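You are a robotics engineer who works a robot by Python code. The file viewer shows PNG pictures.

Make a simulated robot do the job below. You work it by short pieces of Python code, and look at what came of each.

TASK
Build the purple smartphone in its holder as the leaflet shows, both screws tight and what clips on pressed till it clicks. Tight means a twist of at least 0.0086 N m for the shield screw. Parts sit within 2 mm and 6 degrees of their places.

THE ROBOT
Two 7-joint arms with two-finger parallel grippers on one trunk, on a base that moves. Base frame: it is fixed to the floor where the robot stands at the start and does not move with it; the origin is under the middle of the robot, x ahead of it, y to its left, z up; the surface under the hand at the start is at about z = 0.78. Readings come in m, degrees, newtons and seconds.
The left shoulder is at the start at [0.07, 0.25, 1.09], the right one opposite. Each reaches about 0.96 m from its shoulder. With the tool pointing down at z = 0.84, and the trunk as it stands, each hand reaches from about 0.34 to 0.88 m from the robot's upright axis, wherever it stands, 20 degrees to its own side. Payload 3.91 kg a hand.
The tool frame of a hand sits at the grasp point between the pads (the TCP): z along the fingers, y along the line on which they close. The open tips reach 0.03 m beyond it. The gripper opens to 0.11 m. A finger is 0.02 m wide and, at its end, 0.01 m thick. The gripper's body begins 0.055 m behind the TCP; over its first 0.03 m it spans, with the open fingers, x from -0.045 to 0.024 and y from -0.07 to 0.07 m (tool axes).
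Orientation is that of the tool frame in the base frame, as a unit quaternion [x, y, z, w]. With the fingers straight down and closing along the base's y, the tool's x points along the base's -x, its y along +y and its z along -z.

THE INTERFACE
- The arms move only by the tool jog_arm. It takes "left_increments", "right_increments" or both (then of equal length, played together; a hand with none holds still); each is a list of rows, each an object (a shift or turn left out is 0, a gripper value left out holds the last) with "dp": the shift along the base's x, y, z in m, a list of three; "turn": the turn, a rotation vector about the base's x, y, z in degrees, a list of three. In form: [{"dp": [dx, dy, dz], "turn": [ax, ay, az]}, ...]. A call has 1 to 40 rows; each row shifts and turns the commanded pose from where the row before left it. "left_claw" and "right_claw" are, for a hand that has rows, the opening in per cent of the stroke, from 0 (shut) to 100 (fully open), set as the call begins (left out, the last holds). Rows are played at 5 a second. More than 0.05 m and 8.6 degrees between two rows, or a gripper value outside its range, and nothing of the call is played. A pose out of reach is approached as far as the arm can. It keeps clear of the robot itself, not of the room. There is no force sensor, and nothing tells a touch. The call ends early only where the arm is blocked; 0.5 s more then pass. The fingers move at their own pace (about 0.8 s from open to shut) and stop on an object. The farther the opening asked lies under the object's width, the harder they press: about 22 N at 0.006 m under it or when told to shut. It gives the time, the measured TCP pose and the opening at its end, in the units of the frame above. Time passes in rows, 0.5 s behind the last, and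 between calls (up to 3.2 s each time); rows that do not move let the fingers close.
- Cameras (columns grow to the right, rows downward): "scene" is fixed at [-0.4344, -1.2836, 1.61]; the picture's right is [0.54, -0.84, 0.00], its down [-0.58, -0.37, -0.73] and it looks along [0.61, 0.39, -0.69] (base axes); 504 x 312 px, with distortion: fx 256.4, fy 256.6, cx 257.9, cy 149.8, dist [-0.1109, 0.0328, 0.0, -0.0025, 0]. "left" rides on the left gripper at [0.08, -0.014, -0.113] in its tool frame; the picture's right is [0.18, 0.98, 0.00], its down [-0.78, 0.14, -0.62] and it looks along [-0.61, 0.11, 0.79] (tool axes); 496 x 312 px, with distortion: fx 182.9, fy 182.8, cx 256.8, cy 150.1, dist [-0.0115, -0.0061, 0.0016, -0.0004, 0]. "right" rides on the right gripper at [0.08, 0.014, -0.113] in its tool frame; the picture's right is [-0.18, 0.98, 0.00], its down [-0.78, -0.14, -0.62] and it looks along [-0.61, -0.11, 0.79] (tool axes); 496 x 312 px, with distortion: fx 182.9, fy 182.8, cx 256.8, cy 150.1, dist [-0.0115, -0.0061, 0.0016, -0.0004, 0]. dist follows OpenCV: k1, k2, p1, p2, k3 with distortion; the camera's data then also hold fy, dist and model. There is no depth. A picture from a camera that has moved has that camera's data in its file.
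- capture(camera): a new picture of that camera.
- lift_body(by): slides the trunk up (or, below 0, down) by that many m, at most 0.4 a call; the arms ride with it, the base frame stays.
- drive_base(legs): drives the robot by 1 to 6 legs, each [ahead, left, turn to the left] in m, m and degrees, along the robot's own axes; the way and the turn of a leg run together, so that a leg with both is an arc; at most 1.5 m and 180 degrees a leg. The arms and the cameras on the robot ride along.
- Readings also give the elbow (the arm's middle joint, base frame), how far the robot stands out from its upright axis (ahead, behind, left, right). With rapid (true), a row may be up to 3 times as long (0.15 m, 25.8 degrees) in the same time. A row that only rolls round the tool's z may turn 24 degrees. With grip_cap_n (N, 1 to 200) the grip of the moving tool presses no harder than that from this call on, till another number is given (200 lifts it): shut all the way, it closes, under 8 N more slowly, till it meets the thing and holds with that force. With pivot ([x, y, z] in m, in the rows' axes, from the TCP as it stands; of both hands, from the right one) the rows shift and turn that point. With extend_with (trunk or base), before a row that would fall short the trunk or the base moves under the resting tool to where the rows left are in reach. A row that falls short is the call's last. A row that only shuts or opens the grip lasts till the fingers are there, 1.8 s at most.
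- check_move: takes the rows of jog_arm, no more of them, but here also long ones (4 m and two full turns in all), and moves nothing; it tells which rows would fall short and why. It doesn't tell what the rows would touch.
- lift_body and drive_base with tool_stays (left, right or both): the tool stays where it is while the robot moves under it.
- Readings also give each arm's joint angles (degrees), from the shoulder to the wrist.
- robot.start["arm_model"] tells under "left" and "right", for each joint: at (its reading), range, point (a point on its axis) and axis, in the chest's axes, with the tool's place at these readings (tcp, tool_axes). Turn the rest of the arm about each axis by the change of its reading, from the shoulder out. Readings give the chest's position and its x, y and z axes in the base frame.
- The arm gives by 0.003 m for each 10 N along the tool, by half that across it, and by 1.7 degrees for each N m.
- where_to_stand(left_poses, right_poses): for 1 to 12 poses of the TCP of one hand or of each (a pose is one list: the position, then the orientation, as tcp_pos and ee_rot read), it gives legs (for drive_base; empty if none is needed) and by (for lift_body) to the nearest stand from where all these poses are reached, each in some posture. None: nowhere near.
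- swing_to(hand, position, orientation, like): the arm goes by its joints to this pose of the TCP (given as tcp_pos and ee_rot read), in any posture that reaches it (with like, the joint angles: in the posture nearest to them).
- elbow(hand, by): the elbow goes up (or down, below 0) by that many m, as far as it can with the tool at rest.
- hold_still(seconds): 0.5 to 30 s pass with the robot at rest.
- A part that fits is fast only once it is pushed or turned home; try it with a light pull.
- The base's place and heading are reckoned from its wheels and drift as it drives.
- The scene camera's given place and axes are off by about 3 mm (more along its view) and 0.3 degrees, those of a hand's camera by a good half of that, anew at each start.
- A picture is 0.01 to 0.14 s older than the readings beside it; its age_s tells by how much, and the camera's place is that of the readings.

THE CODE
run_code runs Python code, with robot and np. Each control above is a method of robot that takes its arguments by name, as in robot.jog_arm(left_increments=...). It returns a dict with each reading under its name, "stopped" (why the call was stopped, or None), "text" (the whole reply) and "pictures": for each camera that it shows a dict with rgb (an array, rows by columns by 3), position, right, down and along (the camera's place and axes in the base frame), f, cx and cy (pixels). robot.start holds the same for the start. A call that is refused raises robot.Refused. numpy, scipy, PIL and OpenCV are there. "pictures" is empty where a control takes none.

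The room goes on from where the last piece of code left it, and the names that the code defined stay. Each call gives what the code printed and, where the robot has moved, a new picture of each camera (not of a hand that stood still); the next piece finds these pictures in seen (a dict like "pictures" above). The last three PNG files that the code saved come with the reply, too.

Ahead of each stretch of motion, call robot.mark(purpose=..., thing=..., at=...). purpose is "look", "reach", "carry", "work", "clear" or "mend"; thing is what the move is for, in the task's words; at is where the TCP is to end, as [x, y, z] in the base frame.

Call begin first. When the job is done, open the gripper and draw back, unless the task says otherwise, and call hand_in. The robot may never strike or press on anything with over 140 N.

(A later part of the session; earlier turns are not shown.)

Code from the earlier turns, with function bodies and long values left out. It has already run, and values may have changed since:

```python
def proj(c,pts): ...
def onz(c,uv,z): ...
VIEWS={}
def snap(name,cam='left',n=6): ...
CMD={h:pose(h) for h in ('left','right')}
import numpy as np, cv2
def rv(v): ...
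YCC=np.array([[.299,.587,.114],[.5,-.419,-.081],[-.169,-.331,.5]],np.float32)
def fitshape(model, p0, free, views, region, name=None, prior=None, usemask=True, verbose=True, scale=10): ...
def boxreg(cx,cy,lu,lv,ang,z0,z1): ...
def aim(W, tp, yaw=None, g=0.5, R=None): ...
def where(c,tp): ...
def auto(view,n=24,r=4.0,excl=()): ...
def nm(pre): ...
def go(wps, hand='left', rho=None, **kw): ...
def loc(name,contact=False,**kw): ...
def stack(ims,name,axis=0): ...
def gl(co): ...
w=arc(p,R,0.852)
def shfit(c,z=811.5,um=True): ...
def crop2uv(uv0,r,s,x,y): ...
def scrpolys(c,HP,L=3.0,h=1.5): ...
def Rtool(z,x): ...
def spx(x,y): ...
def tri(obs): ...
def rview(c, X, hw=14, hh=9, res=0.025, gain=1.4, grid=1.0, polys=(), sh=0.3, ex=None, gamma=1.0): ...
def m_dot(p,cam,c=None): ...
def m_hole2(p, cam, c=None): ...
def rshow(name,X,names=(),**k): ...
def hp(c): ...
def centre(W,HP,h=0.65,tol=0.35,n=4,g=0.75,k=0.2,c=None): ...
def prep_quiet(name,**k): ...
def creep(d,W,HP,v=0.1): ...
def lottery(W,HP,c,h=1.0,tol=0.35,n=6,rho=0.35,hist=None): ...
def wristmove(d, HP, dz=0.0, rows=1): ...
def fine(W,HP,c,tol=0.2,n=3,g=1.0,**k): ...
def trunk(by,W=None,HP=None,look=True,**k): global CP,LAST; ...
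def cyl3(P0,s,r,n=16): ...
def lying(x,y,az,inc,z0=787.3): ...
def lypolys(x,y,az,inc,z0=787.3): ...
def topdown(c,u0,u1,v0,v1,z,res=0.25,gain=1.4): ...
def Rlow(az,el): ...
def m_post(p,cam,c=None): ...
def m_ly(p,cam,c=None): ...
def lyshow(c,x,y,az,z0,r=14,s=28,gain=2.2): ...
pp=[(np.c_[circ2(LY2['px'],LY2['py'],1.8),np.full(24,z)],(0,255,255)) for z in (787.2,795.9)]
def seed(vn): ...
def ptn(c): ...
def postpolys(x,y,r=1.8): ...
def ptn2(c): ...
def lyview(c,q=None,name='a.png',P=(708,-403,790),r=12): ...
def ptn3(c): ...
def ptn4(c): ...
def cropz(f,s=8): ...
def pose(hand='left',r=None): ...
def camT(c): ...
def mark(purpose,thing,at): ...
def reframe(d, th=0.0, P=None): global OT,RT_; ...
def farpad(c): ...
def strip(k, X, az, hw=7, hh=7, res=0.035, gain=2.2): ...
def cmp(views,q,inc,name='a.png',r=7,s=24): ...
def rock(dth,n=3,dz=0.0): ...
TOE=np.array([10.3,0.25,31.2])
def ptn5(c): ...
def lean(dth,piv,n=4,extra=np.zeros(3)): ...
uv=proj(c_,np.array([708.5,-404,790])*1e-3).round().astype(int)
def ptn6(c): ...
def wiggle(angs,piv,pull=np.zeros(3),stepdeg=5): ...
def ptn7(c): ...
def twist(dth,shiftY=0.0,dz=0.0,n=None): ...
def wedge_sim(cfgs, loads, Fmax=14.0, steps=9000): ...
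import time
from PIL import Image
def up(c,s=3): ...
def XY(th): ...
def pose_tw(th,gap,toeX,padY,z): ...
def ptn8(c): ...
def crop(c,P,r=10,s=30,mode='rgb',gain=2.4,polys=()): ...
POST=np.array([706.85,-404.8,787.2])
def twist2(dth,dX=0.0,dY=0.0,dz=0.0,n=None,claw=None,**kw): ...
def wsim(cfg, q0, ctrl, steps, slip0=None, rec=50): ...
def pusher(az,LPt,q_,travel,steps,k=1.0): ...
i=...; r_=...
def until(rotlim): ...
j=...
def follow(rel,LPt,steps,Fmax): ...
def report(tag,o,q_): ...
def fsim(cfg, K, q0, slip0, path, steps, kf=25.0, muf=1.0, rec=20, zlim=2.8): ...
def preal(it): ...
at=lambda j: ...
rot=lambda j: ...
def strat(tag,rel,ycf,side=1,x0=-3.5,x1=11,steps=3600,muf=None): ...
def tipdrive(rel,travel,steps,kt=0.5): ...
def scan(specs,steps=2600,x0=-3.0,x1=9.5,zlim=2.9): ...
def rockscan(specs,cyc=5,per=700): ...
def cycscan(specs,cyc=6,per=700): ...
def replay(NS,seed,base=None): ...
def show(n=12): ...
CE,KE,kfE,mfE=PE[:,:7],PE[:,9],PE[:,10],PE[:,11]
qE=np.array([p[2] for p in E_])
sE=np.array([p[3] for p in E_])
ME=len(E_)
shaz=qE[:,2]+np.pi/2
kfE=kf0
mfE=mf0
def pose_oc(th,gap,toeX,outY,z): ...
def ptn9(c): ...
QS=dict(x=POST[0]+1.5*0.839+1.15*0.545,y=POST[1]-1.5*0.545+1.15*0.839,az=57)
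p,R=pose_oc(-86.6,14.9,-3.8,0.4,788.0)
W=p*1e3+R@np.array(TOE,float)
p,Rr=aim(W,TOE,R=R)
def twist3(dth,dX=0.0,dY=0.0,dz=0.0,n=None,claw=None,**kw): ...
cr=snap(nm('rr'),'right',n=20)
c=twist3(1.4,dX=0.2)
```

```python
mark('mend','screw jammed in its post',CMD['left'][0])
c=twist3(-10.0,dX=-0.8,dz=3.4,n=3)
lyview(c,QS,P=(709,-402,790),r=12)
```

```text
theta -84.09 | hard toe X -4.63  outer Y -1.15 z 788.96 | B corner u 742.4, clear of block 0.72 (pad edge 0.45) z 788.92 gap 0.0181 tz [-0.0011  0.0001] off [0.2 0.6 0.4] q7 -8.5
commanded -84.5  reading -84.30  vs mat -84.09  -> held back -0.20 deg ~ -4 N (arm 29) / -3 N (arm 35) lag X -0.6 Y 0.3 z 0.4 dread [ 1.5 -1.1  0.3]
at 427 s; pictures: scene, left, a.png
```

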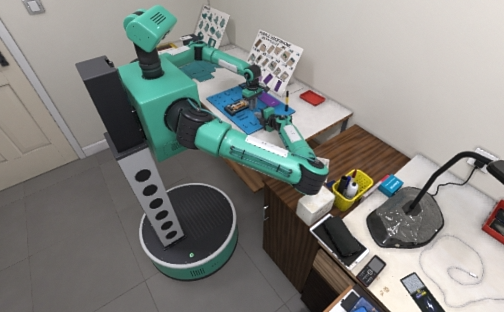

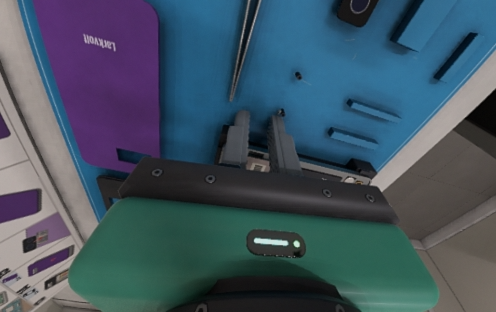

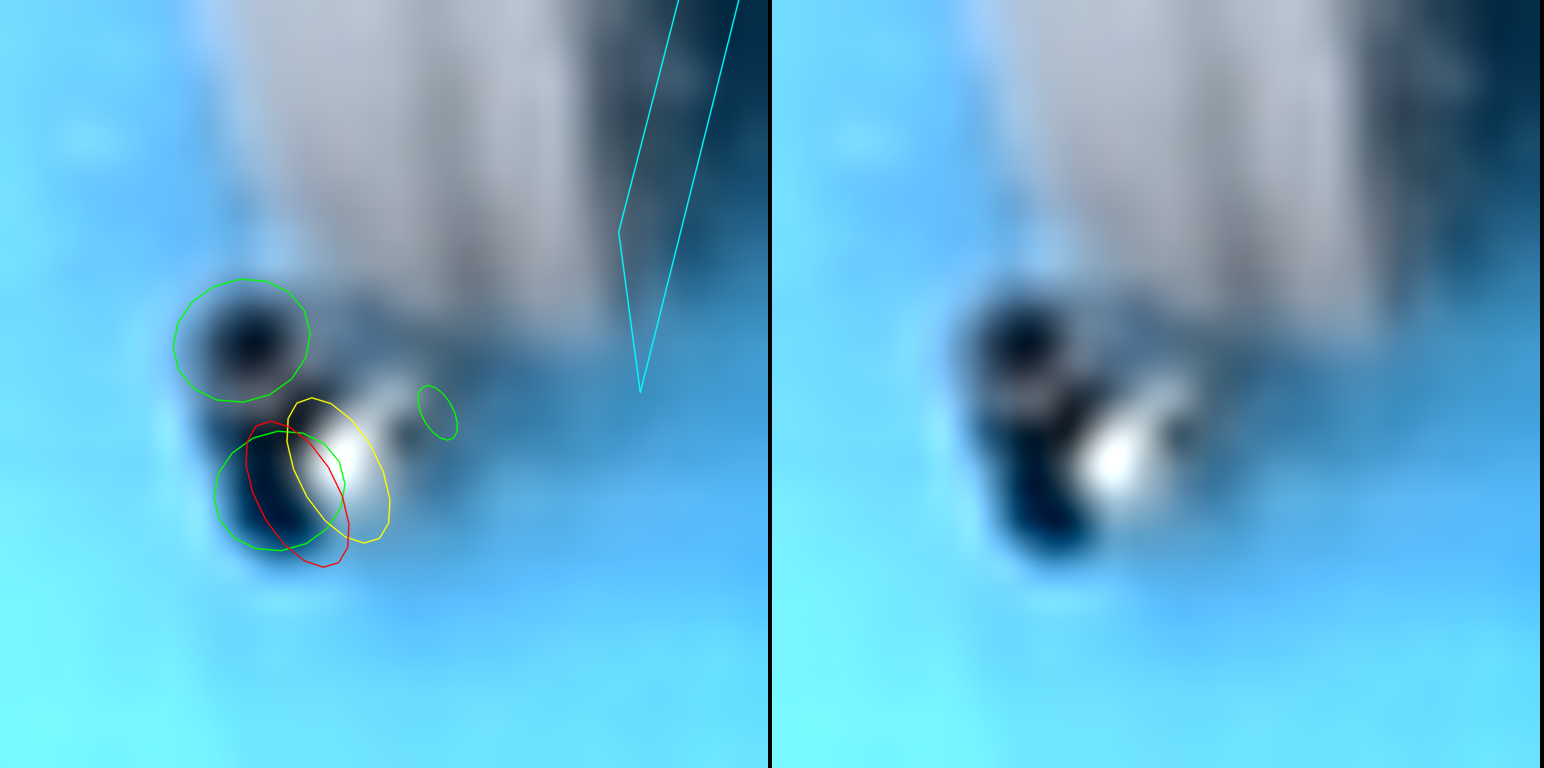

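```python
c2=snap('oc9b',n=30)
for k in ('position','right','down','along','p','R'): c2[k]=c[k]
ks=[k for k in VIEWS if k.startswith('oc')]; print(ks)
def td(c,z=789.0,gain=2.0):
    im=topdown(c,700,716,-411,-395,z,res=0.035,gain=gain)
    cv2.circle(im,(int((-395-POST[1])/0.035),int((716-POST[0])/0.035)),int(1.8/0.035),(0,255,0),1); return im
a=[td(VIEWS[k]) for k in ('fr1b','oc1b','oc2',ks[3])]; b=[td(VIEWS[k]) for k in (ks[4],ks[5],ks[6],'oc9b')]
Image.fromarray(np.concatenate([np.concatenate(a,1),np.concatenate(b,1)],0)).save('a.png')
```

```text
['oc1', 'oc1b', 'oc2', 'oc_155', 'oc_156', 'oc_157', 'oc_159', 'oc_160', 'oc9b']
at 427 s; pictures: a.png
```

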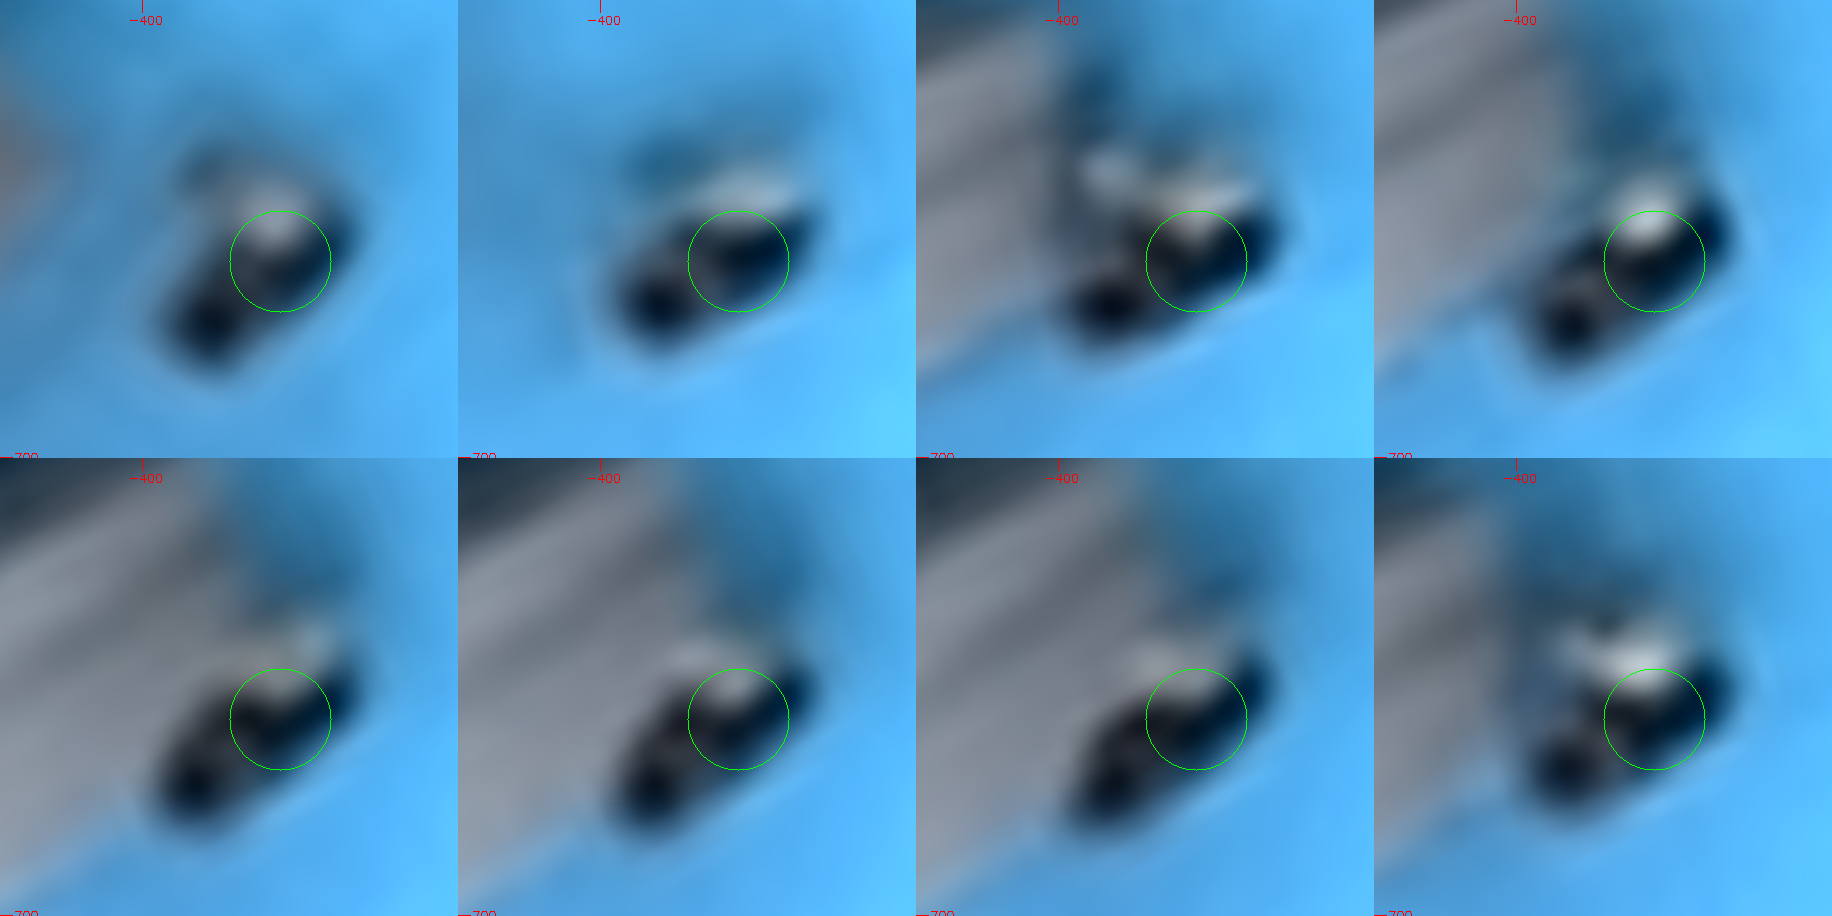

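```python
def fsim2(cfg,K,q0,slip0,path,steps,kf,muf,rec=20,zlim=2.9):
    # path(it,Fx,yf)-> theta, toeX, sideways force on the finger (N), start Y
    M=len(cfg); NB=13
    bc=np.zeros((M,NB,2))+50; ba=np.zeros((M,NB)); bh=np.ones((M,NB,2))*0.1; mu=np.zeros((M,NB)); ht=cfg[:,6]; ks=np.ones((M,NB))
    for m,(n,ri,ro,wr,ph,mu_,t) in enumerate(cfg):
        n=int(n); a=np.radians(ph+360/n*np.arange(n)); rm=(ri+ro)/2
        bc[m,:n]=np.c_[np.cos(a),np.sin(a)]*rm; ba[m,:n]=a; bh[m,:n]=[(ro-ri)/2,(ri+(ro-ri)*wr)*np.tan(np.pi/n)]; mu[m]=mu_
    mu[:,12]=muf; ks[:,12]=kf/K; bh[:,12]=[6,4]; q=q0.copy(); slip=slip0.copy(); slip[:,:,12]=0
    dq=np.zeros((M,3)); out=[]; dot=lambda a,b:(a*b).sum(-1); sg=lambda x:np.tanh(x/0.04); yf=None; Ff=np.zeros((M,2)); prev=None; over=np.zeros(M,bool); Fs=np.zeros(M)
    for it in range(steps):
        th,tx,fyc,y0=path(it,Fs,yf); Xv=np.c_[np.cos(th),np.sin(th)]; Yv=np.c_[-Xv[:,1],Xv[:,0]]
        if yf is None: yf=y0.copy()
        fy=fyc-dot(Ff,Yv); wall=np.sqrt(np.maximum(1.85**2-np.minimum(tx,0)**2,0))
        yn=yf+np.clip(fy/K*0.03,-0.03,0.03); FP=np.where(yn<wall,np.maximum(-fy,0),0); yf=np.maximum(yn,wall)
        cor=Xv*tx[:,None]+Yv*yf[:,None]; bc[:,12]=cor-6*Xv+4*Yv; ba[:,12]=th; vb=np.zeros((M,NB,2)); vb[:,12]=0 if prev is None else cor-prev; prev=cor
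        Bx=np.stack([np.cos(ba),np.sin(ba)],-1); By=np.stack([-np.sin(ba),np.cos(ba)],-1)
        ex=np.c_[np.cos(q[:,2]),np.sin(q[:,2])]; ey=np.c_[-ex[:,1],ex[:,0]]; W=np.zeros((M,3)); tot=np.zeros(M); Ff=np.zeros((M,2))
        for si in range(2):
            h=np.c_[np.full(M,2.15),ht/2] if si==0 else np.c_[np.full(M,.82),np.full(M,1.8)]
            cc=q[:,:2]+(0 if si==0 else ey*(ht/2+1.8)[:,None]); d=cc[:,None]-bc
            Ax=np.broadcast_to(ex[:,None],d.shape); Ay=np.broadcast_to(ey[:,None],d.shape); AX=np.stack([Ax,Ay,Bx,By],2)
            ra=h[:,0,None,None]*abs(dot(AX,Ax[:,:,None]))+h[:,1,None,None]*abs(dot(AX,Ay[:,:,None])); rb=bh[...,0,None]*abs(dot(AX,Bx[:,:,None]))+bh[...,1,None]*abs(dot(AX,By[:,:,None]))
            dn=dot(AX,d[:,:,None]); pen=ra+rb-abs(dn); k=pen.argmin(-1)[...,None]; dep=np.maximum(np.take_along_axis(pen,k,-1)[...,0],0)
            if si==1: over|=dep[:,12]>zlim; pf=dep[:,12].copy()
            dep[:,12]*=~over
            n=np.take_along_axis(AX*np.sign(dn)[...,None],k[...,None],2)[:,:,0]; k=k[...,0]
            pb=bc+Bx*(bh[...,0]*sg(dot(Bx,n)))[...,None]+By*(bh[...,1]*sg(dot(By,n)))[...,None]
            pa=cc[:,None]-Ax*(h[:,0,None]*sg(dot(Ax,n)))[...,None]-Ay*(h[:,1,None]*sg(dot(Ay,n)))[...,None]
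            t=np.stack([-n[...,1],n[...,0]],-1); useb=k<2
            P=np.where(useb[...,None],pb-n*dep[...,None]/2,pa+n*dep[...,None]/2)
            rc=np.where(useb[...,None],cc[:,None],bc); lim=np.where(k==0,h[:,1,None],np.where(k==1,h[:,0,None],np.where(k==2,bh[...,1],bh[...,0])))
            u=dot(P-rc,t); P=P+t*(np.clip(u,-lim,lim)-u)[...,None]; r=P-q[:,None,:2]
            vt=dot(dq[:,None,:2]+dq[:,2,None,None]*np.stack([-r[...,1],r[...,0]],-1)-vb,t); N=dep*ks
            slip[:,si]=np.clip(slip[:,si]-3*vt,-mu*N,mu*N)
            f=n*N[...,None]+t*slip[:,si][...,None]; W[:,:2]+=f.sum(1); W[:,2]+=(r[...,0]*f[...,1]-r[...,1]*f[...,0]).sum(1); tot+=dep[:,:12].sum(1); Ff+=f[:,12]*K[:,None]
        Fs+=0.05*(dot(Ff,Xv)-Fs)
        dq=W*[0.02,0.02,0.006]; dq=dq/np.maximum(1,np.abs(dq*[1,1,2]).max(1)/0.03)[:,None]; q+=dq
        if it%rec==0: out.append(np.c_[q,dot(Ff,Xv),dot(Ff,Yv),tot,tx,yf,pf,FP,over])
    return q,slip,np.array(out)
def scan2(specs,steps=2600,x0=-4.5,x1=9.0,zlim=2.9,muf=None):
    # spec: rel, start Y, toe X at which the drag begins, ratio, largest drag
    n=len(specs); rep=lambda a:np.concatenate([a]*n); S=np.repeat(np.array(specs,float),ME,0); sh_=rep(shaz)
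    def path(it,Fx,yf):
        tx=x0+(x1-x0)*it/steps; w=np.clip((tx-S[:,2])/1.0,0,1); hold=0 if yf is None else np.clip(3.7*(S[:,1]-yf),-22,22)
        return sh_-np.radians(S[:,0]),np.full(len(S),tx),(1-w)*hold+w*np.minimum(S[:,3]*np.maximum(Fx,0),S[:,4]),S[:,1]
    mf=mfE if muf is None else np.full(ME,muf)
    q,s,o=fsim2(rep(CE),rep(KE),rep(qE),rep(sE),path,steps,rep(kfE),rep(mf),zlim=zlim)
    for j,sp in enumerate(specs):
        x=o[:,j*ME:(j+1)*ME]; free=x[-1][:,5]<0.05; F=(x[:,:,3]+x[:,:,9]).max(0)
        print(sp,'freed %2d/%d'%(free.sum(),ME),'Fx',np.percentile(F,[20,50,85]).round(0),'rode',int(x[-1][:,10].sum()),'max pen',np.median(x[:,:,8].max(0)).round(1))
t0=time.time()
for muf in (1.0,1.5):
    print('muf',muf); scan2([(rel,y,xo,r,fm) for rel,y,xo in ((103,1.9,1.0),(123,1.9,0.0),(140,1.7,-1.0)) for r,fm in ((0.7,44),(0.9,60),(0.97*muf,80))],muf=muf)
print(time.time()-t0)
```

```text
muf 1.0
(103, 1.9, 1.0, 0.7, 44) freed 11/40 Fx [60. 70. 87.] rode 0 max pen 2.7
(103, 1.9, 1.0, 0.9, 60) freed 11/40 Fx [55. 68. 85.] rode 0 max pen 2.6
(103, 1.9, 1.0, 0.97, 80) freed 10/40 Fx [53. 67. 82.] rode 0 max pen 2.5
(123, 1.9, 0.0, 0.7, 44) freed 11/40 Fx [51. 64. 80.] rode 0 max pen 2.4
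(123, 1.9, 0.0, 0.9, 60) freed 14/40 Fx [50. 61. 76.] rode 0 max pen 2.4
(123, 1.9, 0.0, 0.97, 80) freed 13/40 Fx [49. 61. 74.] rode 0 max pen 2.3
(140, 1.7, -1.0, 0.7, 44) freed 17/40 Fx [51. 58. 68.] rode 0 max pen 2.1
(140, 1.7, -1.0, 0.9, 60) freed 21/40 Fx [47. 57. 65.] rode 0 max pen 2.0
(140, 1.7, -1.0, 0.97, 80) freed 22/40 Fx [46. 57. 65.] rode 0 max pen 2.0
muf 1.5
(103, 1.9, 1.0, 0.7, 44) freed 11/40 Fx [60. 70. 87.] rode 0 max pen 2.7
(103, 1.9, 1.0, 0.9, 60) freed 11/40 Fx [53. 68. 85.] rode 0 max pen 2.6
(103, 1.9, 1.0, 1.455, 80) freed 10/40 Fx [48. 67. 80.] rode 0 max pen 2.5
(123, 1.9, 0.0, 0.7, 44) freed 11/40 Fx [51. 64. 80.] rode 0 max pen 2.4
(123, 1.9, 0.0, 0.9, 60) freed 14/40 Fx [50. 61. 76.] rode 0 max pen 2.4
(123, 1.9, 0.0, 1.455, 80) freed 15/40 Fx [47. 61. 75.] rode 0 max pen 2.2
(140, 1.7, -1.0, 0.7, 44) freed 17/40 Fx [51. 58. 68.] rode 0 max pen 2.1
(140, 1.7, -1.0, 0.9, 60) freed 21/40 Fx [47. 57. 65.] rode 0 max pen 2.0
(140, 1.7, -1.0, 1.455, 80) freed 23/40 Fx [45. 57. 67.] rode 0 max pen 1.9
37.15838122367859
at 427 s; pictures: none, as the robot has not moved
```

```python
def one(spec,muf,m,steps=4000,x0=-5,x1=8):
    S=np.array([spec],float)
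    def path(it,Fx,yf):
        tx=x0+(x1-x0)*it/steps; w=np.clip((tx-S[:,2])/1.0,0,1); hold=0 if yf is None else np.clip(3.7*(S[:,1]-yf),-22,22)
        return shaz[m:m+1]-np.radians(S[:,0]),np.full(1,tx),(1-w)*hold+w*np.minimum(S[:,3]*np.maximum(Fx,0),S[:,4]),S[:,1]
    q,s,o=fsim2(CE[m:m+1],KE[m:m+1],qE[m:m+1],sE[m:m+1],path,steps,kfE[m:m+1],np.array([muf]))
    print(CE[m].round(2),KE[m].round(),kfE[m].round())
    for r in o[::8,0]:
        a=r[2]; print('toe %.1f padY %.1f | rot %.0f shank-X %.0f | Fx %.0f Fy %.0f pen %.1f | centre %.2f %.2f N %.1f'%(r[6],r[7],-np.degrees(a-qE[m,2]),spec[0]+np.degrees(a-qE[m,2]),r[3],r[4],r[8],r[:2]@[np.cos(a),np.sin(a)],r[:2]@[-np.sin(a),np.cos(a)],r[5]))
one((140,1.7,-1.0,0.97,80),1.0,2)
t0=time.time()
for muf in (1.0,1.5):
    print('muf',muf); scan2([(rel,y,xo,r,80) for rel,y,xo in ((140,1.7,-2.5),(150,1.4,-3.0),(160,1.0,-3.5),(170,0.5,-4)) for r in (0.75,0.97*muf)],muf=muf,x0=-5.5,x1=7)
print(time.time()-t0)
```

```text
[10.    1.06  1.8   1.   21.36  0.89  1.21] 72.0 28.0
toe -5.0 padY 1.7 | rot -0 shank-X 140 | Fx 0 Fy 0 pen 0.0 | centre 1.52 0.51 N 3.0
toe -4.5 padY 1.7 | rot -0 shank-X 140 | Fx 0 Fy 0 pen 0.0 | centre 1.52 0.51 N 3.0
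toe -4.0 padY 1.7 | rot -0 shank-X 140 | Fx 0 Fy 0 pen 0.0 | centre 1.52 0.51 N 3.0
toe -3.4 padY 1.7 | rot -0 shank-X 140 | Fx 0 Fy 0 pen 0.0 | centre 1.52 0.51 N 3.0
toe -2.9 padY 1.7 | rot 1 shank-X 139 | Fx 6 Fy -1 pen 0.2 | centre 1.52 0.51 N 3.0
toe -2.4 padY 1.8 | rot 3 shank-X 137 | Fx 17 Fy -2 pen 0.6 | centre 1.49 0.53 N 3.0
toe -1.9 padY 1.9 | rot 6 shank-X 134 | Fx 27 Fy -6 pen 1.0 | centre 1.45 0.56 N 3.1
toe -1.4 padY 2.1 | rot 11 shank-X 129 | Fx 34 Fy -3 pen 1.2 | centre 1.38 0.62 N 3.1
toe -0.8 padY 2.3 | rot 15 shank-X 125 | Fx 43 Fy 1 pen 1.5 | centre 1.32 0.66 N 3.2
toe -0.3 padY 2.6 | rot 22 shank-X 118 | Fx 46 Fy 24 pen 1.7 | centre 1.23 0.77 N 3.4
toe 0.2 padY 3.0 | rot 32 shank-X 108 | Fx 42 Fy 39 pen 1.5 | centre 1.10 0.97 N 3.6
toe 0.7 padY 3.0 | rot 36 shank-X 104 | Fx 49 Fy 46 pen 1.8 | centre 1.05 1.03 N 3.7
toe 1.2 padY 3.1 | rot 38 shank-X 102 | Fx 57 Fy 53 pen 2.0 | centre 1.07 1.04 N 3.7
toe 1.8 padY 3.2 | rot 42 shank-X 98 | Fx 63 Fy 60 pen 2.3 | centre 1.03 1.10 N 3.8
toe 2.3 padY 5.1 | rot 37 shank-X 103 | Fx 3 Fy -3 pen 0.1 | centre 1.18 0.64 N 3.7
toe 2.8 padY 5.2 | rot 34 shank-X 106 | Fx 0 Fy -0 pen 0.0 | centre 1.24 0.62 N 3.6
toe 3.3 padY 5.2 | rot 34 shank-X 106 | Fx 0 Fy -0 pen 0.0 | centre 1.24 0.62 N 3.6
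toe 3.8 padY 5.2 | rot 34 shank-X 106 | Fx 0 Fy -0 pen 0.0 | centre 1.24 0.62 N 3.6
toe 4.4 padY 5.2 | rot 34 shank-X 106 | Fx 0 Fy -0 pen 0.0 | centre 1.24 0.62 N 3.6
toe 4.9 padY 5.2 | rot 34 shank-X 106 | Fx 0 Fy -0 pen 0.0 | centre 1.24 0.62 N 3.6
toe 5.4 padY 5.2 | rot 34 shank-X 106 | Fx 0 Fy -0 pen 0.0 | centre 1.24 0.62 N 3.6
toe 5.9 padY 5.2 | rot 34 shank-X 106 | Fx 0 Fy -0 pen 0.0 | centre 1.24 0.62 N 3.6
toe 6.4 padY 5.2 | rot 34 shank-X 106 | Fx 0 Fy -0 pen 0.0 | centre 1.24 0.62 N 3.6
toe 7.0 padY 5.2 | rot 34 shank-X 106 | Fx 0 Fy -0 pen 0.0 | centre 1.24 0.62 N 3.6
toe 7.5 padY 5.2 | rot 34 shank-X 106 | Fx 0 Fy -0 pen 0.0 | centre 1.24 0.62 N 3.6
muf 1.0
(140, 1.7, -2.5, 0.75, 80) freed 14/40 Fx [46. 53. 66.] rode 0 max pen 2.0
(140, 1.7, -2.5, 0.97, 80) freed 16/40 Fx [42. 52. 64.] rode 0 max pen 2.0
(150, 1.4, -3.0, 0.75, 80) freed 18/40 Fx [46. 50. 59.] rode 0 max pen 1.8
(150, 1.4, -3.0, 0.97, 80) freed 27/40 Fx [42. 47. 58.] rode 0 max pen 1.6
(160, 1.0, -3.5, 0.75, 80) freed 11/40 Fx [46. 52. 57.] rode 0 max pen 1.8
(160, 1.0, -3.5, 0.97, 80) freed 17/40 Fx [41. 46. 53.] rode 0 max pen 1.7
(170, 0.5, -4, 0.75, 80) freed 10/40 Fx [47. 54. 60.] rode 0 max pen 1.9
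(170, 0.5, -4, 0.97, 80) freed 13/40 Fx [44. 49. 56.] rode 0 max pen 1.8
muf 1.5
(140, 1.7, -2.5, 0.75, 80) freed 14/40 Fx [46. 55. 66.] rode 0 max pen 2.0
(140, 1.7, -2.5, 1.455, 80) freed 21/40 Fx [37. 50. 65.] rode 0 max pen 1.8
(150, 1.4, -3.0, 0.75, 80) freed 18/40 Fx [46. 51. 60.] rode 0 max pen 1.8
(150, 1.4, -3.0, 1.455, 80) freed 33/40 Fx [36. 43. 52.] rode 0 max pen 1.4
(160, 1.0, -3.5, 0.75, 80) freed 11/40 Fx [46. 52. 57.] rode 0 max pen 1.8
(160, 1.0, -3.5, 1.455, 80) freed 35/40 Fx [35. 42. 49.] rode 0 max pen 1.5
(170, 0.5, -4, 0.75, 80) freed 10/40 Fx [47. 54. 62.] rode 0 max pen 1.9
(170, 0.5, -4, 1.455, 80) freed 18/40 Fx [38. 47. 57.] rode 0 max pen 1.5
32.97822284698486
at 427 s; pictures: none, as the robot has not moved
```

```python
t0=time.time()
sp=[(rel,y,xo,r,fm) for rel,y,xo in ((125,0.3,-2.5),(135,0.3,-3.0),(135,-0.5,-3.5),(145,0.2,-3.5),(145,-0.6,-3.8)) for r,fm in ((0.9,22),(0.9,30),(0.9,44),(0.9,70))]
scan2(sp,muf=1.0,x0=-5.0,x1=8,steps=3200)
print(time.time()-t0)
```

```text
(125, 0.3, -2.5, 0.9, 22) freed 13/40 Fx [61. 75. 90.] rode 27 max pen 3.1
(125, 0.3, -2.5, 0.9, 30) freed 15/40 Fx [56. 74. 91.] rode 25 max pen 3.0
(125, 0.3, -2.5, 0.9, 44) freed 17/40 Fx [48. 73. 90.] rode 23 max pen 2.9
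(125, 0.3, -2.5, 0.9, 70) freed 19/40 Fx [48. 72. 89.] rode 16 max pen 2.8
(135, 0.3, -3.0, 0.9, 22) freed 15/40 Fx [ 64.  76. 102.] rode 25 max pen 3.0
(135, 0.3, -3.0, 0.9, 30) freed 17/40 Fx [55. 72. 91.] rode 23 max pen 3.0
(135, 0.3, -3.0, 0.9, 44) freed 19/40 Fx [48. 70. 90.] rode 21 max pen 2.9
(135, 0.3, -3.0, 0.9, 70) freed 20/40 Fx [48. 68. 86.] rode 18 max pen 2.8
(135, -0.5, -3.5, 0.9, 22) freed 15/40 Fx [ 64.  76. 102.] rode 25 max pen 3.0
(135, -0.5, -3.5, 0.9, 30) freed 17/40 Fx [55. 72. 91.] rode 23 max pen 3.0
(135, -0.5, -3.5, 0.9, 44) freed 19/40 Fx [48. 70. 90.] rode 21 max pen 2.9
(135, -0.5, -3.5, 0.9, 70) freed 20/40 Fx [48. 68. 86.] rode 18 max pen 2.8
(145, 0.2, -3.5, 0.9, 22) freed 15/40 Fx [ 65.  82. 110.] rode 25 max pen 3.0
(145, 0.2, -3.5, 0.9, 30) freed 21/40 Fx [ 52.  69. 100.] rode 19 max pen 2.3
(145, 0.2, -3.5, 0.9, 44) freed 30/40 Fx [44. 57. 74.] rode 10 max pen 2.0
(145, 0.2, -3.5, 0.9, 70) freed 36/40 Fx [44. 55. 67.] rode 3 max pen 1.9
(145, -0.6, -3.8, 0.9, 22) freed 16/40 Fx [ 66.  81. 110.] rode 24 max pen 3.0
(145, -0.6, -3.8, 0.9, 30) freed 21/40 Fx [ 55.  70. 100.] rode 19 max pen 2.3
(145, -0.6, -3.8, 0.9, 44) freed 30/40 Fx [47. 59. 74.] rode 10 max pen 2.0
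(145, -0.6, -3.8, 0.9, 70) freed 36/40 Fx [47. 56. 67.] rode 4 max pen 1.9
49.15637540817261
at 427 s; pictures: none, as the robot has not moved
```

```python
t0=time.time()
sp=[(rel,y,-3.8,0.9,fm) for rel in (138,143,148,153,158) for y in (0.0,0.9) for fm in (30,44,56)]
scan2(sp,muf=1.0,x0=-5.2,x1=6,steps=2800)
print(time.time()-t0)
```

```text
(138, 0.0, -3.8, 0.9, 30) freed 17/40 Fx [ 57.  76. 100.] rode 23 max pen 2.9
(138, 0.0, -3.8, 0.9, 44) freed 25/40 Fx [48. 70. 88.] rode 15 max pen 2.7
(138, 0.0, -3.8, 0.9, 56) freed 29/40 Fx [48. 68. 81.] rode 10 max pen 2.5
(138, 0.9, -3.8, 0.9, 30) freed 17/40 Fx [50. 73. 91.] rode 21 max pen 2.9
(138, 0.9, -3.8, 0.9, 44) freed 25/40 Fx [43. 69. 88.] rode 14 max pen 2.7
(138, 0.9, -3.8, 0.9, 56) freed 28/40 Fx [43. 68. 80.] rode 8 max pen 2.5
(143, 0.0, -3.8, 0.9, 30) freed 20/40 Fx [ 56.  75. 103.] rode 20 max pen 2.8
(143, 0.0, -3.8, 0.9, 44) freed 30/40 Fx [46. 59. 76.] rode 10 max pen 2.2
(143, 0.0, -3.8, 0.9, 56) freed 37/40 Fx [46. 57. 73.] rode 3 max pen 2.0
(143, 0.9, -3.8, 0.9, 30) freed 20/40 Fx [47. 68. 80.] rode 11 max pen 2.6
(143, 0.9, -3.8, 0.9, 44) freed 30/40 Fx [43. 58. 73.] rode 6 max pen 2.2
(143, 0.9, -3.8, 0.9, 56) freed 36/40 Fx [43. 57. 69.] rode 2 max pen 2.0
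(148, 0.0, -3.8, 0.9, 30) freed 21/40 Fx [51. 64. 97.] rode 19 max pen 2.1
(148, 0.0, -3.8, 0.9, 44) freed 25/40 Fx [46. 54. 79.] rode 15 max pen 1.7
(148, 0.0, -3.8, 0.9, 56) freed 34/40 Fx [46. 53. 69.] rode 6 max pen 1.7
(148, 0.9, -3.8, 0.9, 30) freed 21/40 Fx [46. 58. 76.] rode 1 max pen 2.1
(148, 0.9, -3.8, 0.9, 44) freed 25/40 Fx [42. 53. 68.] rode 0 max pen 1.8
(148, 0.9, -3.8, 0.9, 56) freed 33/40 Fx [42. 52. 62.] rode 0 max pen 1.8
(153, 0.0, -3.8, 0.9, 30) freed 15/40 Fx [52. 70. 89.] rode 23 max pen 2.9
(153, 0.0, -3.8, 0.9, 44) freed 22/40 Fx [43. 51. 79.] rode 17 max pen 1.9
(153, 0.0, -3.8, 0.9, 56) freed 25/40 Fx [43. 51. 78.] rode 11 max pen 1.9
(153, 0.9, -3.8, 0.9, 30) freed 14/40 Fx [48. 57. 71.] rode 0 max pen 2.2
(153, 0.9, -3.8, 0.9, 44) freed 19/40 Fx [43. 50. 63.] rode 0 max pen 1.8
(153, 0.9, -3.8, 0.9, 56) freed 22/40 Fx [43. 50. 61.] rode 0 max pen 1.8
(158, 0.0, -3.8, 0.9, 30) freed 12/40 Fx [57. 72. 89.] rode 21 max pen 2.9
(158, 0.0, -3.8, 0.9, 44) freed 16/40 Fx [47. 67. 79.] rode 9 max pen 2.7
(158, 0.0, -3.8, 0.9, 56) freed 15/40 Fx [47. 65. 79.] rode 4 max pen 2.6
(158, 0.9, -3.8, 0.9, 30) freed 10/40 Fx [48. 56. 64.] rode 0 max pen 2.0
(158, 0.9, -3.8, 0.9, 44) freed 15/40 Fx [43. 48. 59.] rode 0 max pen 1.8
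(158, 0.9, -3.8, 0.9, 56) freed 15/40 Fx [43. 48. 57.] rode 0 max pen 1.8
66.19827246665955
at 427 s; pictures: none, as the robot has not moved
```

```python
a=topdown(VIEWS['oc1b'],595,670,-440,-385,794.8,res=0.1,gain=2.0); b=topdown(VIEWS['pe1'],595,670,-440,-385,794.8,res=0.1,gain=2.0); d=topdown(VIEWS['oc1b'],595,670,-440,-385,786.8,res=0.1,gain=2.0)
stack([a,d,b],'a.png',axis=1)
for k in ('rt2','rt_148','rt_153'):
    if k in VIEWS: print(k,VIEWS[k]['q'])
```

```text
rt2 [ 81.3  25.7 -91.7 107.3 -99.3  87.2  49.3]
rt_148 [ 81.3  25.7 -92.  107.2 -99.5  86.7  42.9]
rt_153 [ 81.5  25.4 -92.2 106.5 -99.2  86.6  37.6]
at 427 s; pictures: a.png
```

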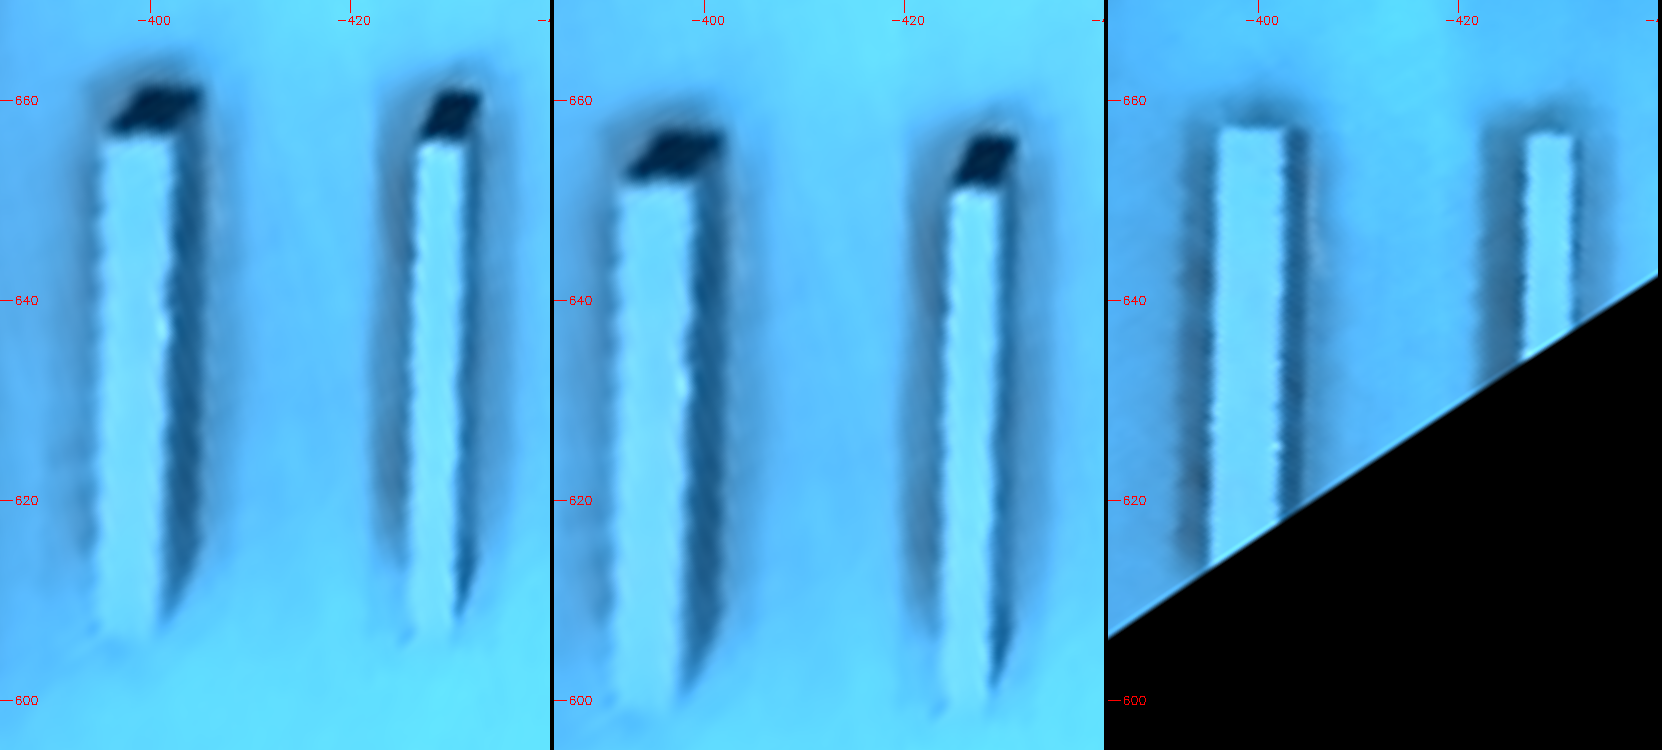

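```python
R1V=-401.8; R2V=-426.2
def ptn10(c):
    R=c['R']; X=R[:,0]*[1,1,0]; X/=np.linalg.norm(X); Y=np.array([-X[1],X[0],0]); g=c['gap']*500
    a=where(c,[10.3,0.25-g,31.2]); b=where(c,[-10.3,0.25+g,31.2]); b2=where(c,[9.4,0.25+g+10,31.2]); f2=where(c,[0,0.25+g+2,31.2]); e=a-POST
    print('theta %.2f | toe X %.2f pad1 Y %.2f z %.2f | finger2 u %.1f, to rail1 %.2f, to rail2 %.2f z %.2f'%(np.degrees(np.arctan2(X[1],X[0])),e@X,e@Y,a[2],b[0],R1V-b[1],b2[1]-R2V,f2[2]),'gap',c['gap'],'tilt X %.2f Y %.2f'%(np.degrees(R[:,2]@X),np.degrees(R[:,2]@Y)),'off',c['off'].round(1),'q7',c['q'][6])
p0,R0=CMD['left']; X0=R0[:,0]*[1,1,0]
pc,Rc=pose_tw(-76,84.0,-3.3,0.5,799.0); R1=rv([0,0,2.0])@Rc; p1=pc
mark('mend','screw jammed in its post',p1)
go([(p0+X0*0.0005+[0,0,0.004],R0,0.004),(p0+X0*0.001+[0,0,0.018],R0,0.014)],quiet=True)
p0,R0=CMD['left']
go([(0.35*p0+0.65*np.r_[p1[:2],p0[2]],rv([0,0,7])@R0,0.02),(p1+[0,0,0.004],R1,0.02),(p1,R1,0.005)],claw=75.7,rho=0.5,quiet=True)
c=loc('ch1',search=0.004); ptn10(c)
auto('ch1',excl=('batt','flex','spk','shield'))
c2=snap('ch1b',n=30)
for k in ('position','right','down','along','p','R'): c2[k]=c[k]
stack([topdown(c2,600,720,-440,-385,794.8,res=0.13,gain=2.0),topdown(c2,690,725,-420,-385,789,res=0.038,gain=2.2)[:924]],'b.png',axis=1)
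QS['az']=65
lyview(c2,QS,P=(709,-402,790),r=12)
```

```text
pose [ 664.1  -400.79  830.11] sd [0.17 0.12 0.37] n 8 rms px 0.37 d_read [ 0.95 -1.48  0.22 -0.01 -0.02  0.04] bad [('Afped1', [0.9, 0.3])]
  act-cmd [ 0.56  0.79 -0.09] deg [ 0.24 -0.06 -0.16] yaw 105.84 tool z [ 0.0011  0.0041 -1.    ] TIP [ 664.13 -400.67  800.11]
  off-mean [0.69 1.09 0.1 ]
theta -74.16 | toe X -5.34 pad1 Y 1.58 z 798.96 | finger2 u 620.9, to rail1 0.43, to rail2 2.28 z 798.81 gap 0.0836 tilt X -0.21 Y 0.13 off [0.7 1.1 0.1] q7 11.1
auto {'cover': 4, 'shped': 2, 'fped': 5, 'mid': 2, 'phone': 1, 'deco': 1}
at 430 s; pictures: scene, left, b.png, a.png
```

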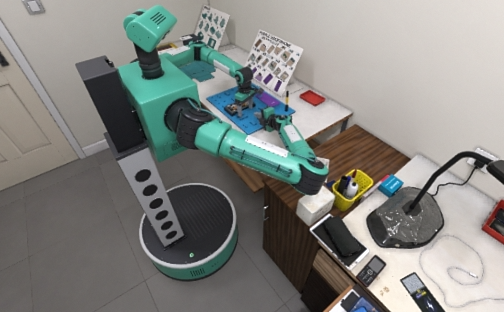

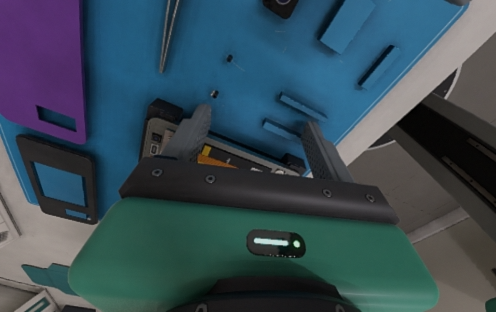

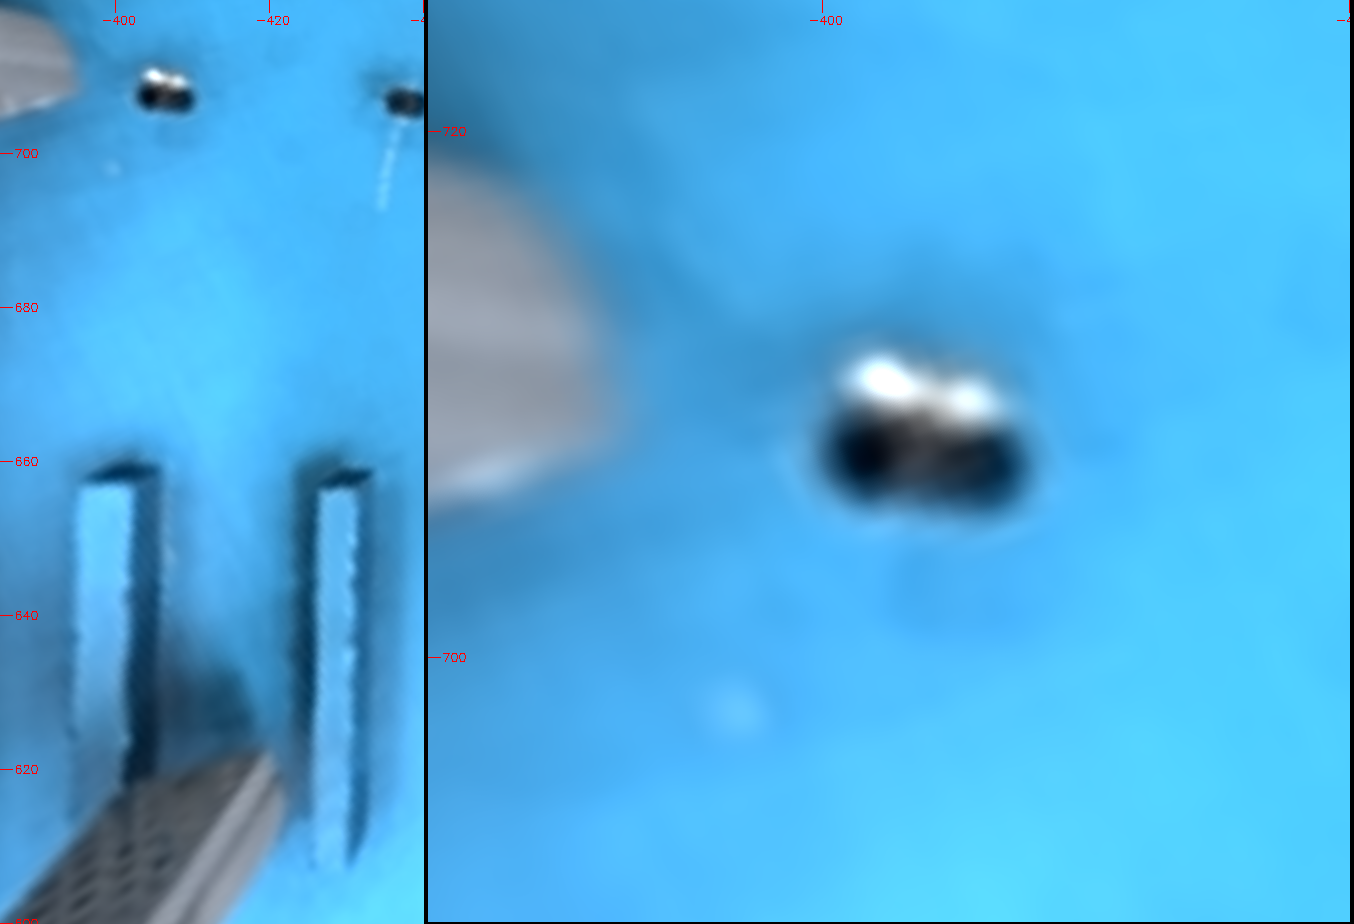

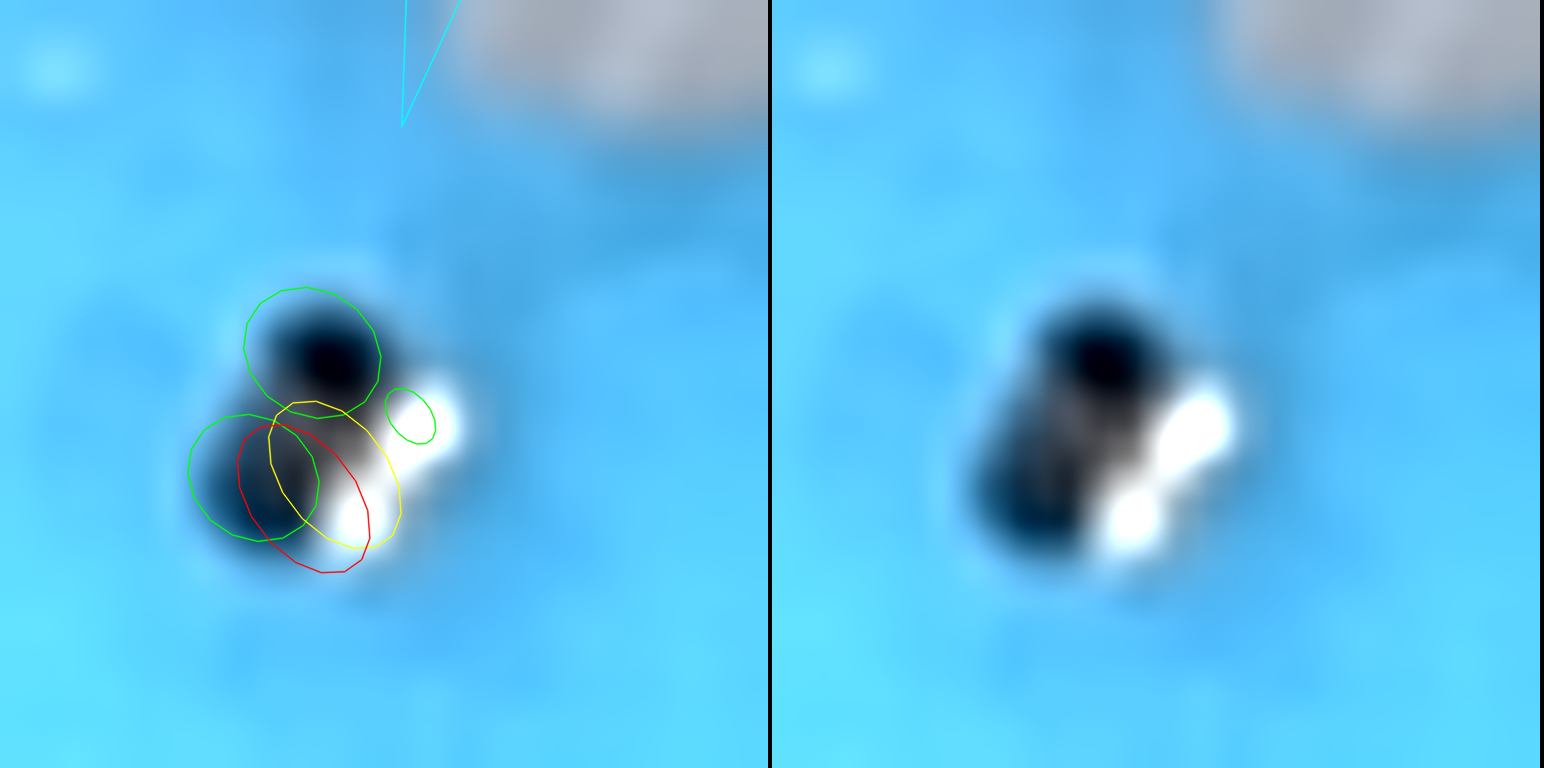

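```python
c2=VIEWS['ch1b']
r_=fitshape(m_post,dict(x=706.0,y=-437.0,r=1.8,z=795.9),['x','y'],['ch1b'],boxreg(706.2,-437.1,7,7,0,787,796),verbose=False); print(r_ if isinstance(r_,dict) else r_[0])
uv=proj(c2,np.r_[POST[:2],795.9]*1e-3)+np.array([0.56,0.25])*0
g=cv2.GaussianBlur(cv2.resize(c2['f32']@YCC[0],None,fx=8,fy=8,interpolation=cv2.INTER_CUBIC),(0,0),2); u0=np.round((uv+0.5)*8-0.5).astype(int); w=g[u0[1]-10:u0[1]+11,u0[0]-10:u0[0]+11]; j,i=np.unravel_index(w.argmin(),w.shape)
pp=onz(c2,(np.array([u0[0]-10+i,u0[1]-10+j])+0.5)/8-0.5,0.7957)*1e3; print(pp)
POST=np.array([pp[0],pp[1],787.2])*[1,1,1]; POST[:2]=0.3*np.array([706.85,-404.8])+0.7*POST[:2]; print(POST)
R1V=-401.3; R2V=-425.7; c=VIEWS['ch1']; ptn10(c)
QS=dict(x=POST[0]+1.5*0.906+1.15*0.423,y=POST[1]-1.5*0.423+1.15*0.906,az=65)
p,R=pose_tw(-74.2,83.6,-5.3,1.0,787.8)
W=p*1e3+R@np.array(TOE,float); p,Rr=aim(W,TOE,R=R)
mark('mend','screw jammed in its post',p)
go([(p+[0,0,0.008],Rr,0.003),(p,Rr,0.004)],rho=0.3,quiet=True)
c=loc('ch2'); ptn10(c)
lyview(c,QS,P=(709,-402,790),r=12)
```

```text
Traceback (most recent call last):
  File "code432", line 2, in <module>
    r_=fitshape(m_post,dict(x=706.0,y=-437.0,r=1.8,z=795.9),['x','y'],['ch1b'],boxreg(706.2,-437.1,7,7,0,787,796),verbose=False); print(r_ if isinstance(r_,dict) else r_[0])
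KeyError: 'mask'
at 430 s; pictures: none, as the robot has not moved
```

```python
c2=VIEWS['ch1b']
uv=proj(c2,np.r_[POST[:2],795.9]*1e-3)
g=cv2.GaussianBlur(cv2.resize(c2['f32']@YCC[0],None,fx=8,fy=8,interpolation=cv2.INTER_CUBIC),(0,0),2); u0=np.round((uv+0.5)*8-0.5).astype(int); w=g[u0[1]-10:u0[1]+11,u0[0]-10:u0[0]+11]; j,i=np.unravel_index(w.argmin(),w.shape)
pp=onz(c2,(np.array([u0[0]-10+i,u0[1]-10+j])+0.5)/8-0.5,0.7957)*1e3; print(pp)
assert np.hypot(*(pp[:2]-POST[:2]))<1.2
POST=np.r_[0.3*POST[:2]+0.7*pp[:2],787.2]; print(POST)
R1V=-401.3; R2V=-425.7; c=VIEWS['ch1']; ptn10(c)
QS=dict(x=POST[0]+1.5*0.906+1.15*0.423,y=POST[1]-1.5*0.423+1.15*0.906,az=65)
p,R=pose_tw(-74.2,83.6,-5.3,1.0,787.8)
W=p*1e3+R@np.array(TOE,float); p,Rr=aim(W,TOE,R=R)
mark('mend','screw jammed in its post',p)
go([(p+[0,0,0.008],Rr,0.003),(p,Rr,0.004)],rho=0.3,quiet=True)
c=loc('ch2'); ptn10(c)
lyview(c,QS,P=(709,-402,790),r=12)
```

```text
[ 707.36126047 -404.75229391  795.7       ]
[ 707.20788233 -404.76660574  787.2       ]
theta -74.16 | toe X -5.41 pad1 Y 1.23 z 798.96 | finger2 u 620.9, to rail1 0.93, to rail2 1.78 z 798.81 gap 0.0836 tilt X -0.21 Y 0.13 off [0.7 1.1 0.1] q7 11.1
pose [ 664.38 -400.76  819.48] sd [0.09 0.08 0.17] n 14 rms px 0.24 d_read [ 1.6  -1.49 -0.29  0.06 -0.06 -0.03] bad [('Afped4', [0.9, 0.2])]
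  act-cmd [0.46 0.1  0.46] deg [ 0.11  0.03 -0.04] yaw 105.79 tool z [ 0.0001  0.004  -1.    ] TIP [ 664.38 -400.64  789.48]
  off-mean [0.65 0.43 0.48]
theta -74.21 | toe X -5.32 pad1 Y 1.46 z 788.29 | finger2 u 621.1, to rail1 0.87, to rail2 1.86 z 788.23 gap 0.0836 tilt X -0.22 Y 0.07 off [0.6 0.4 0.5] q7 10.8
at 431 s; pictures: scene, left, a.png
```

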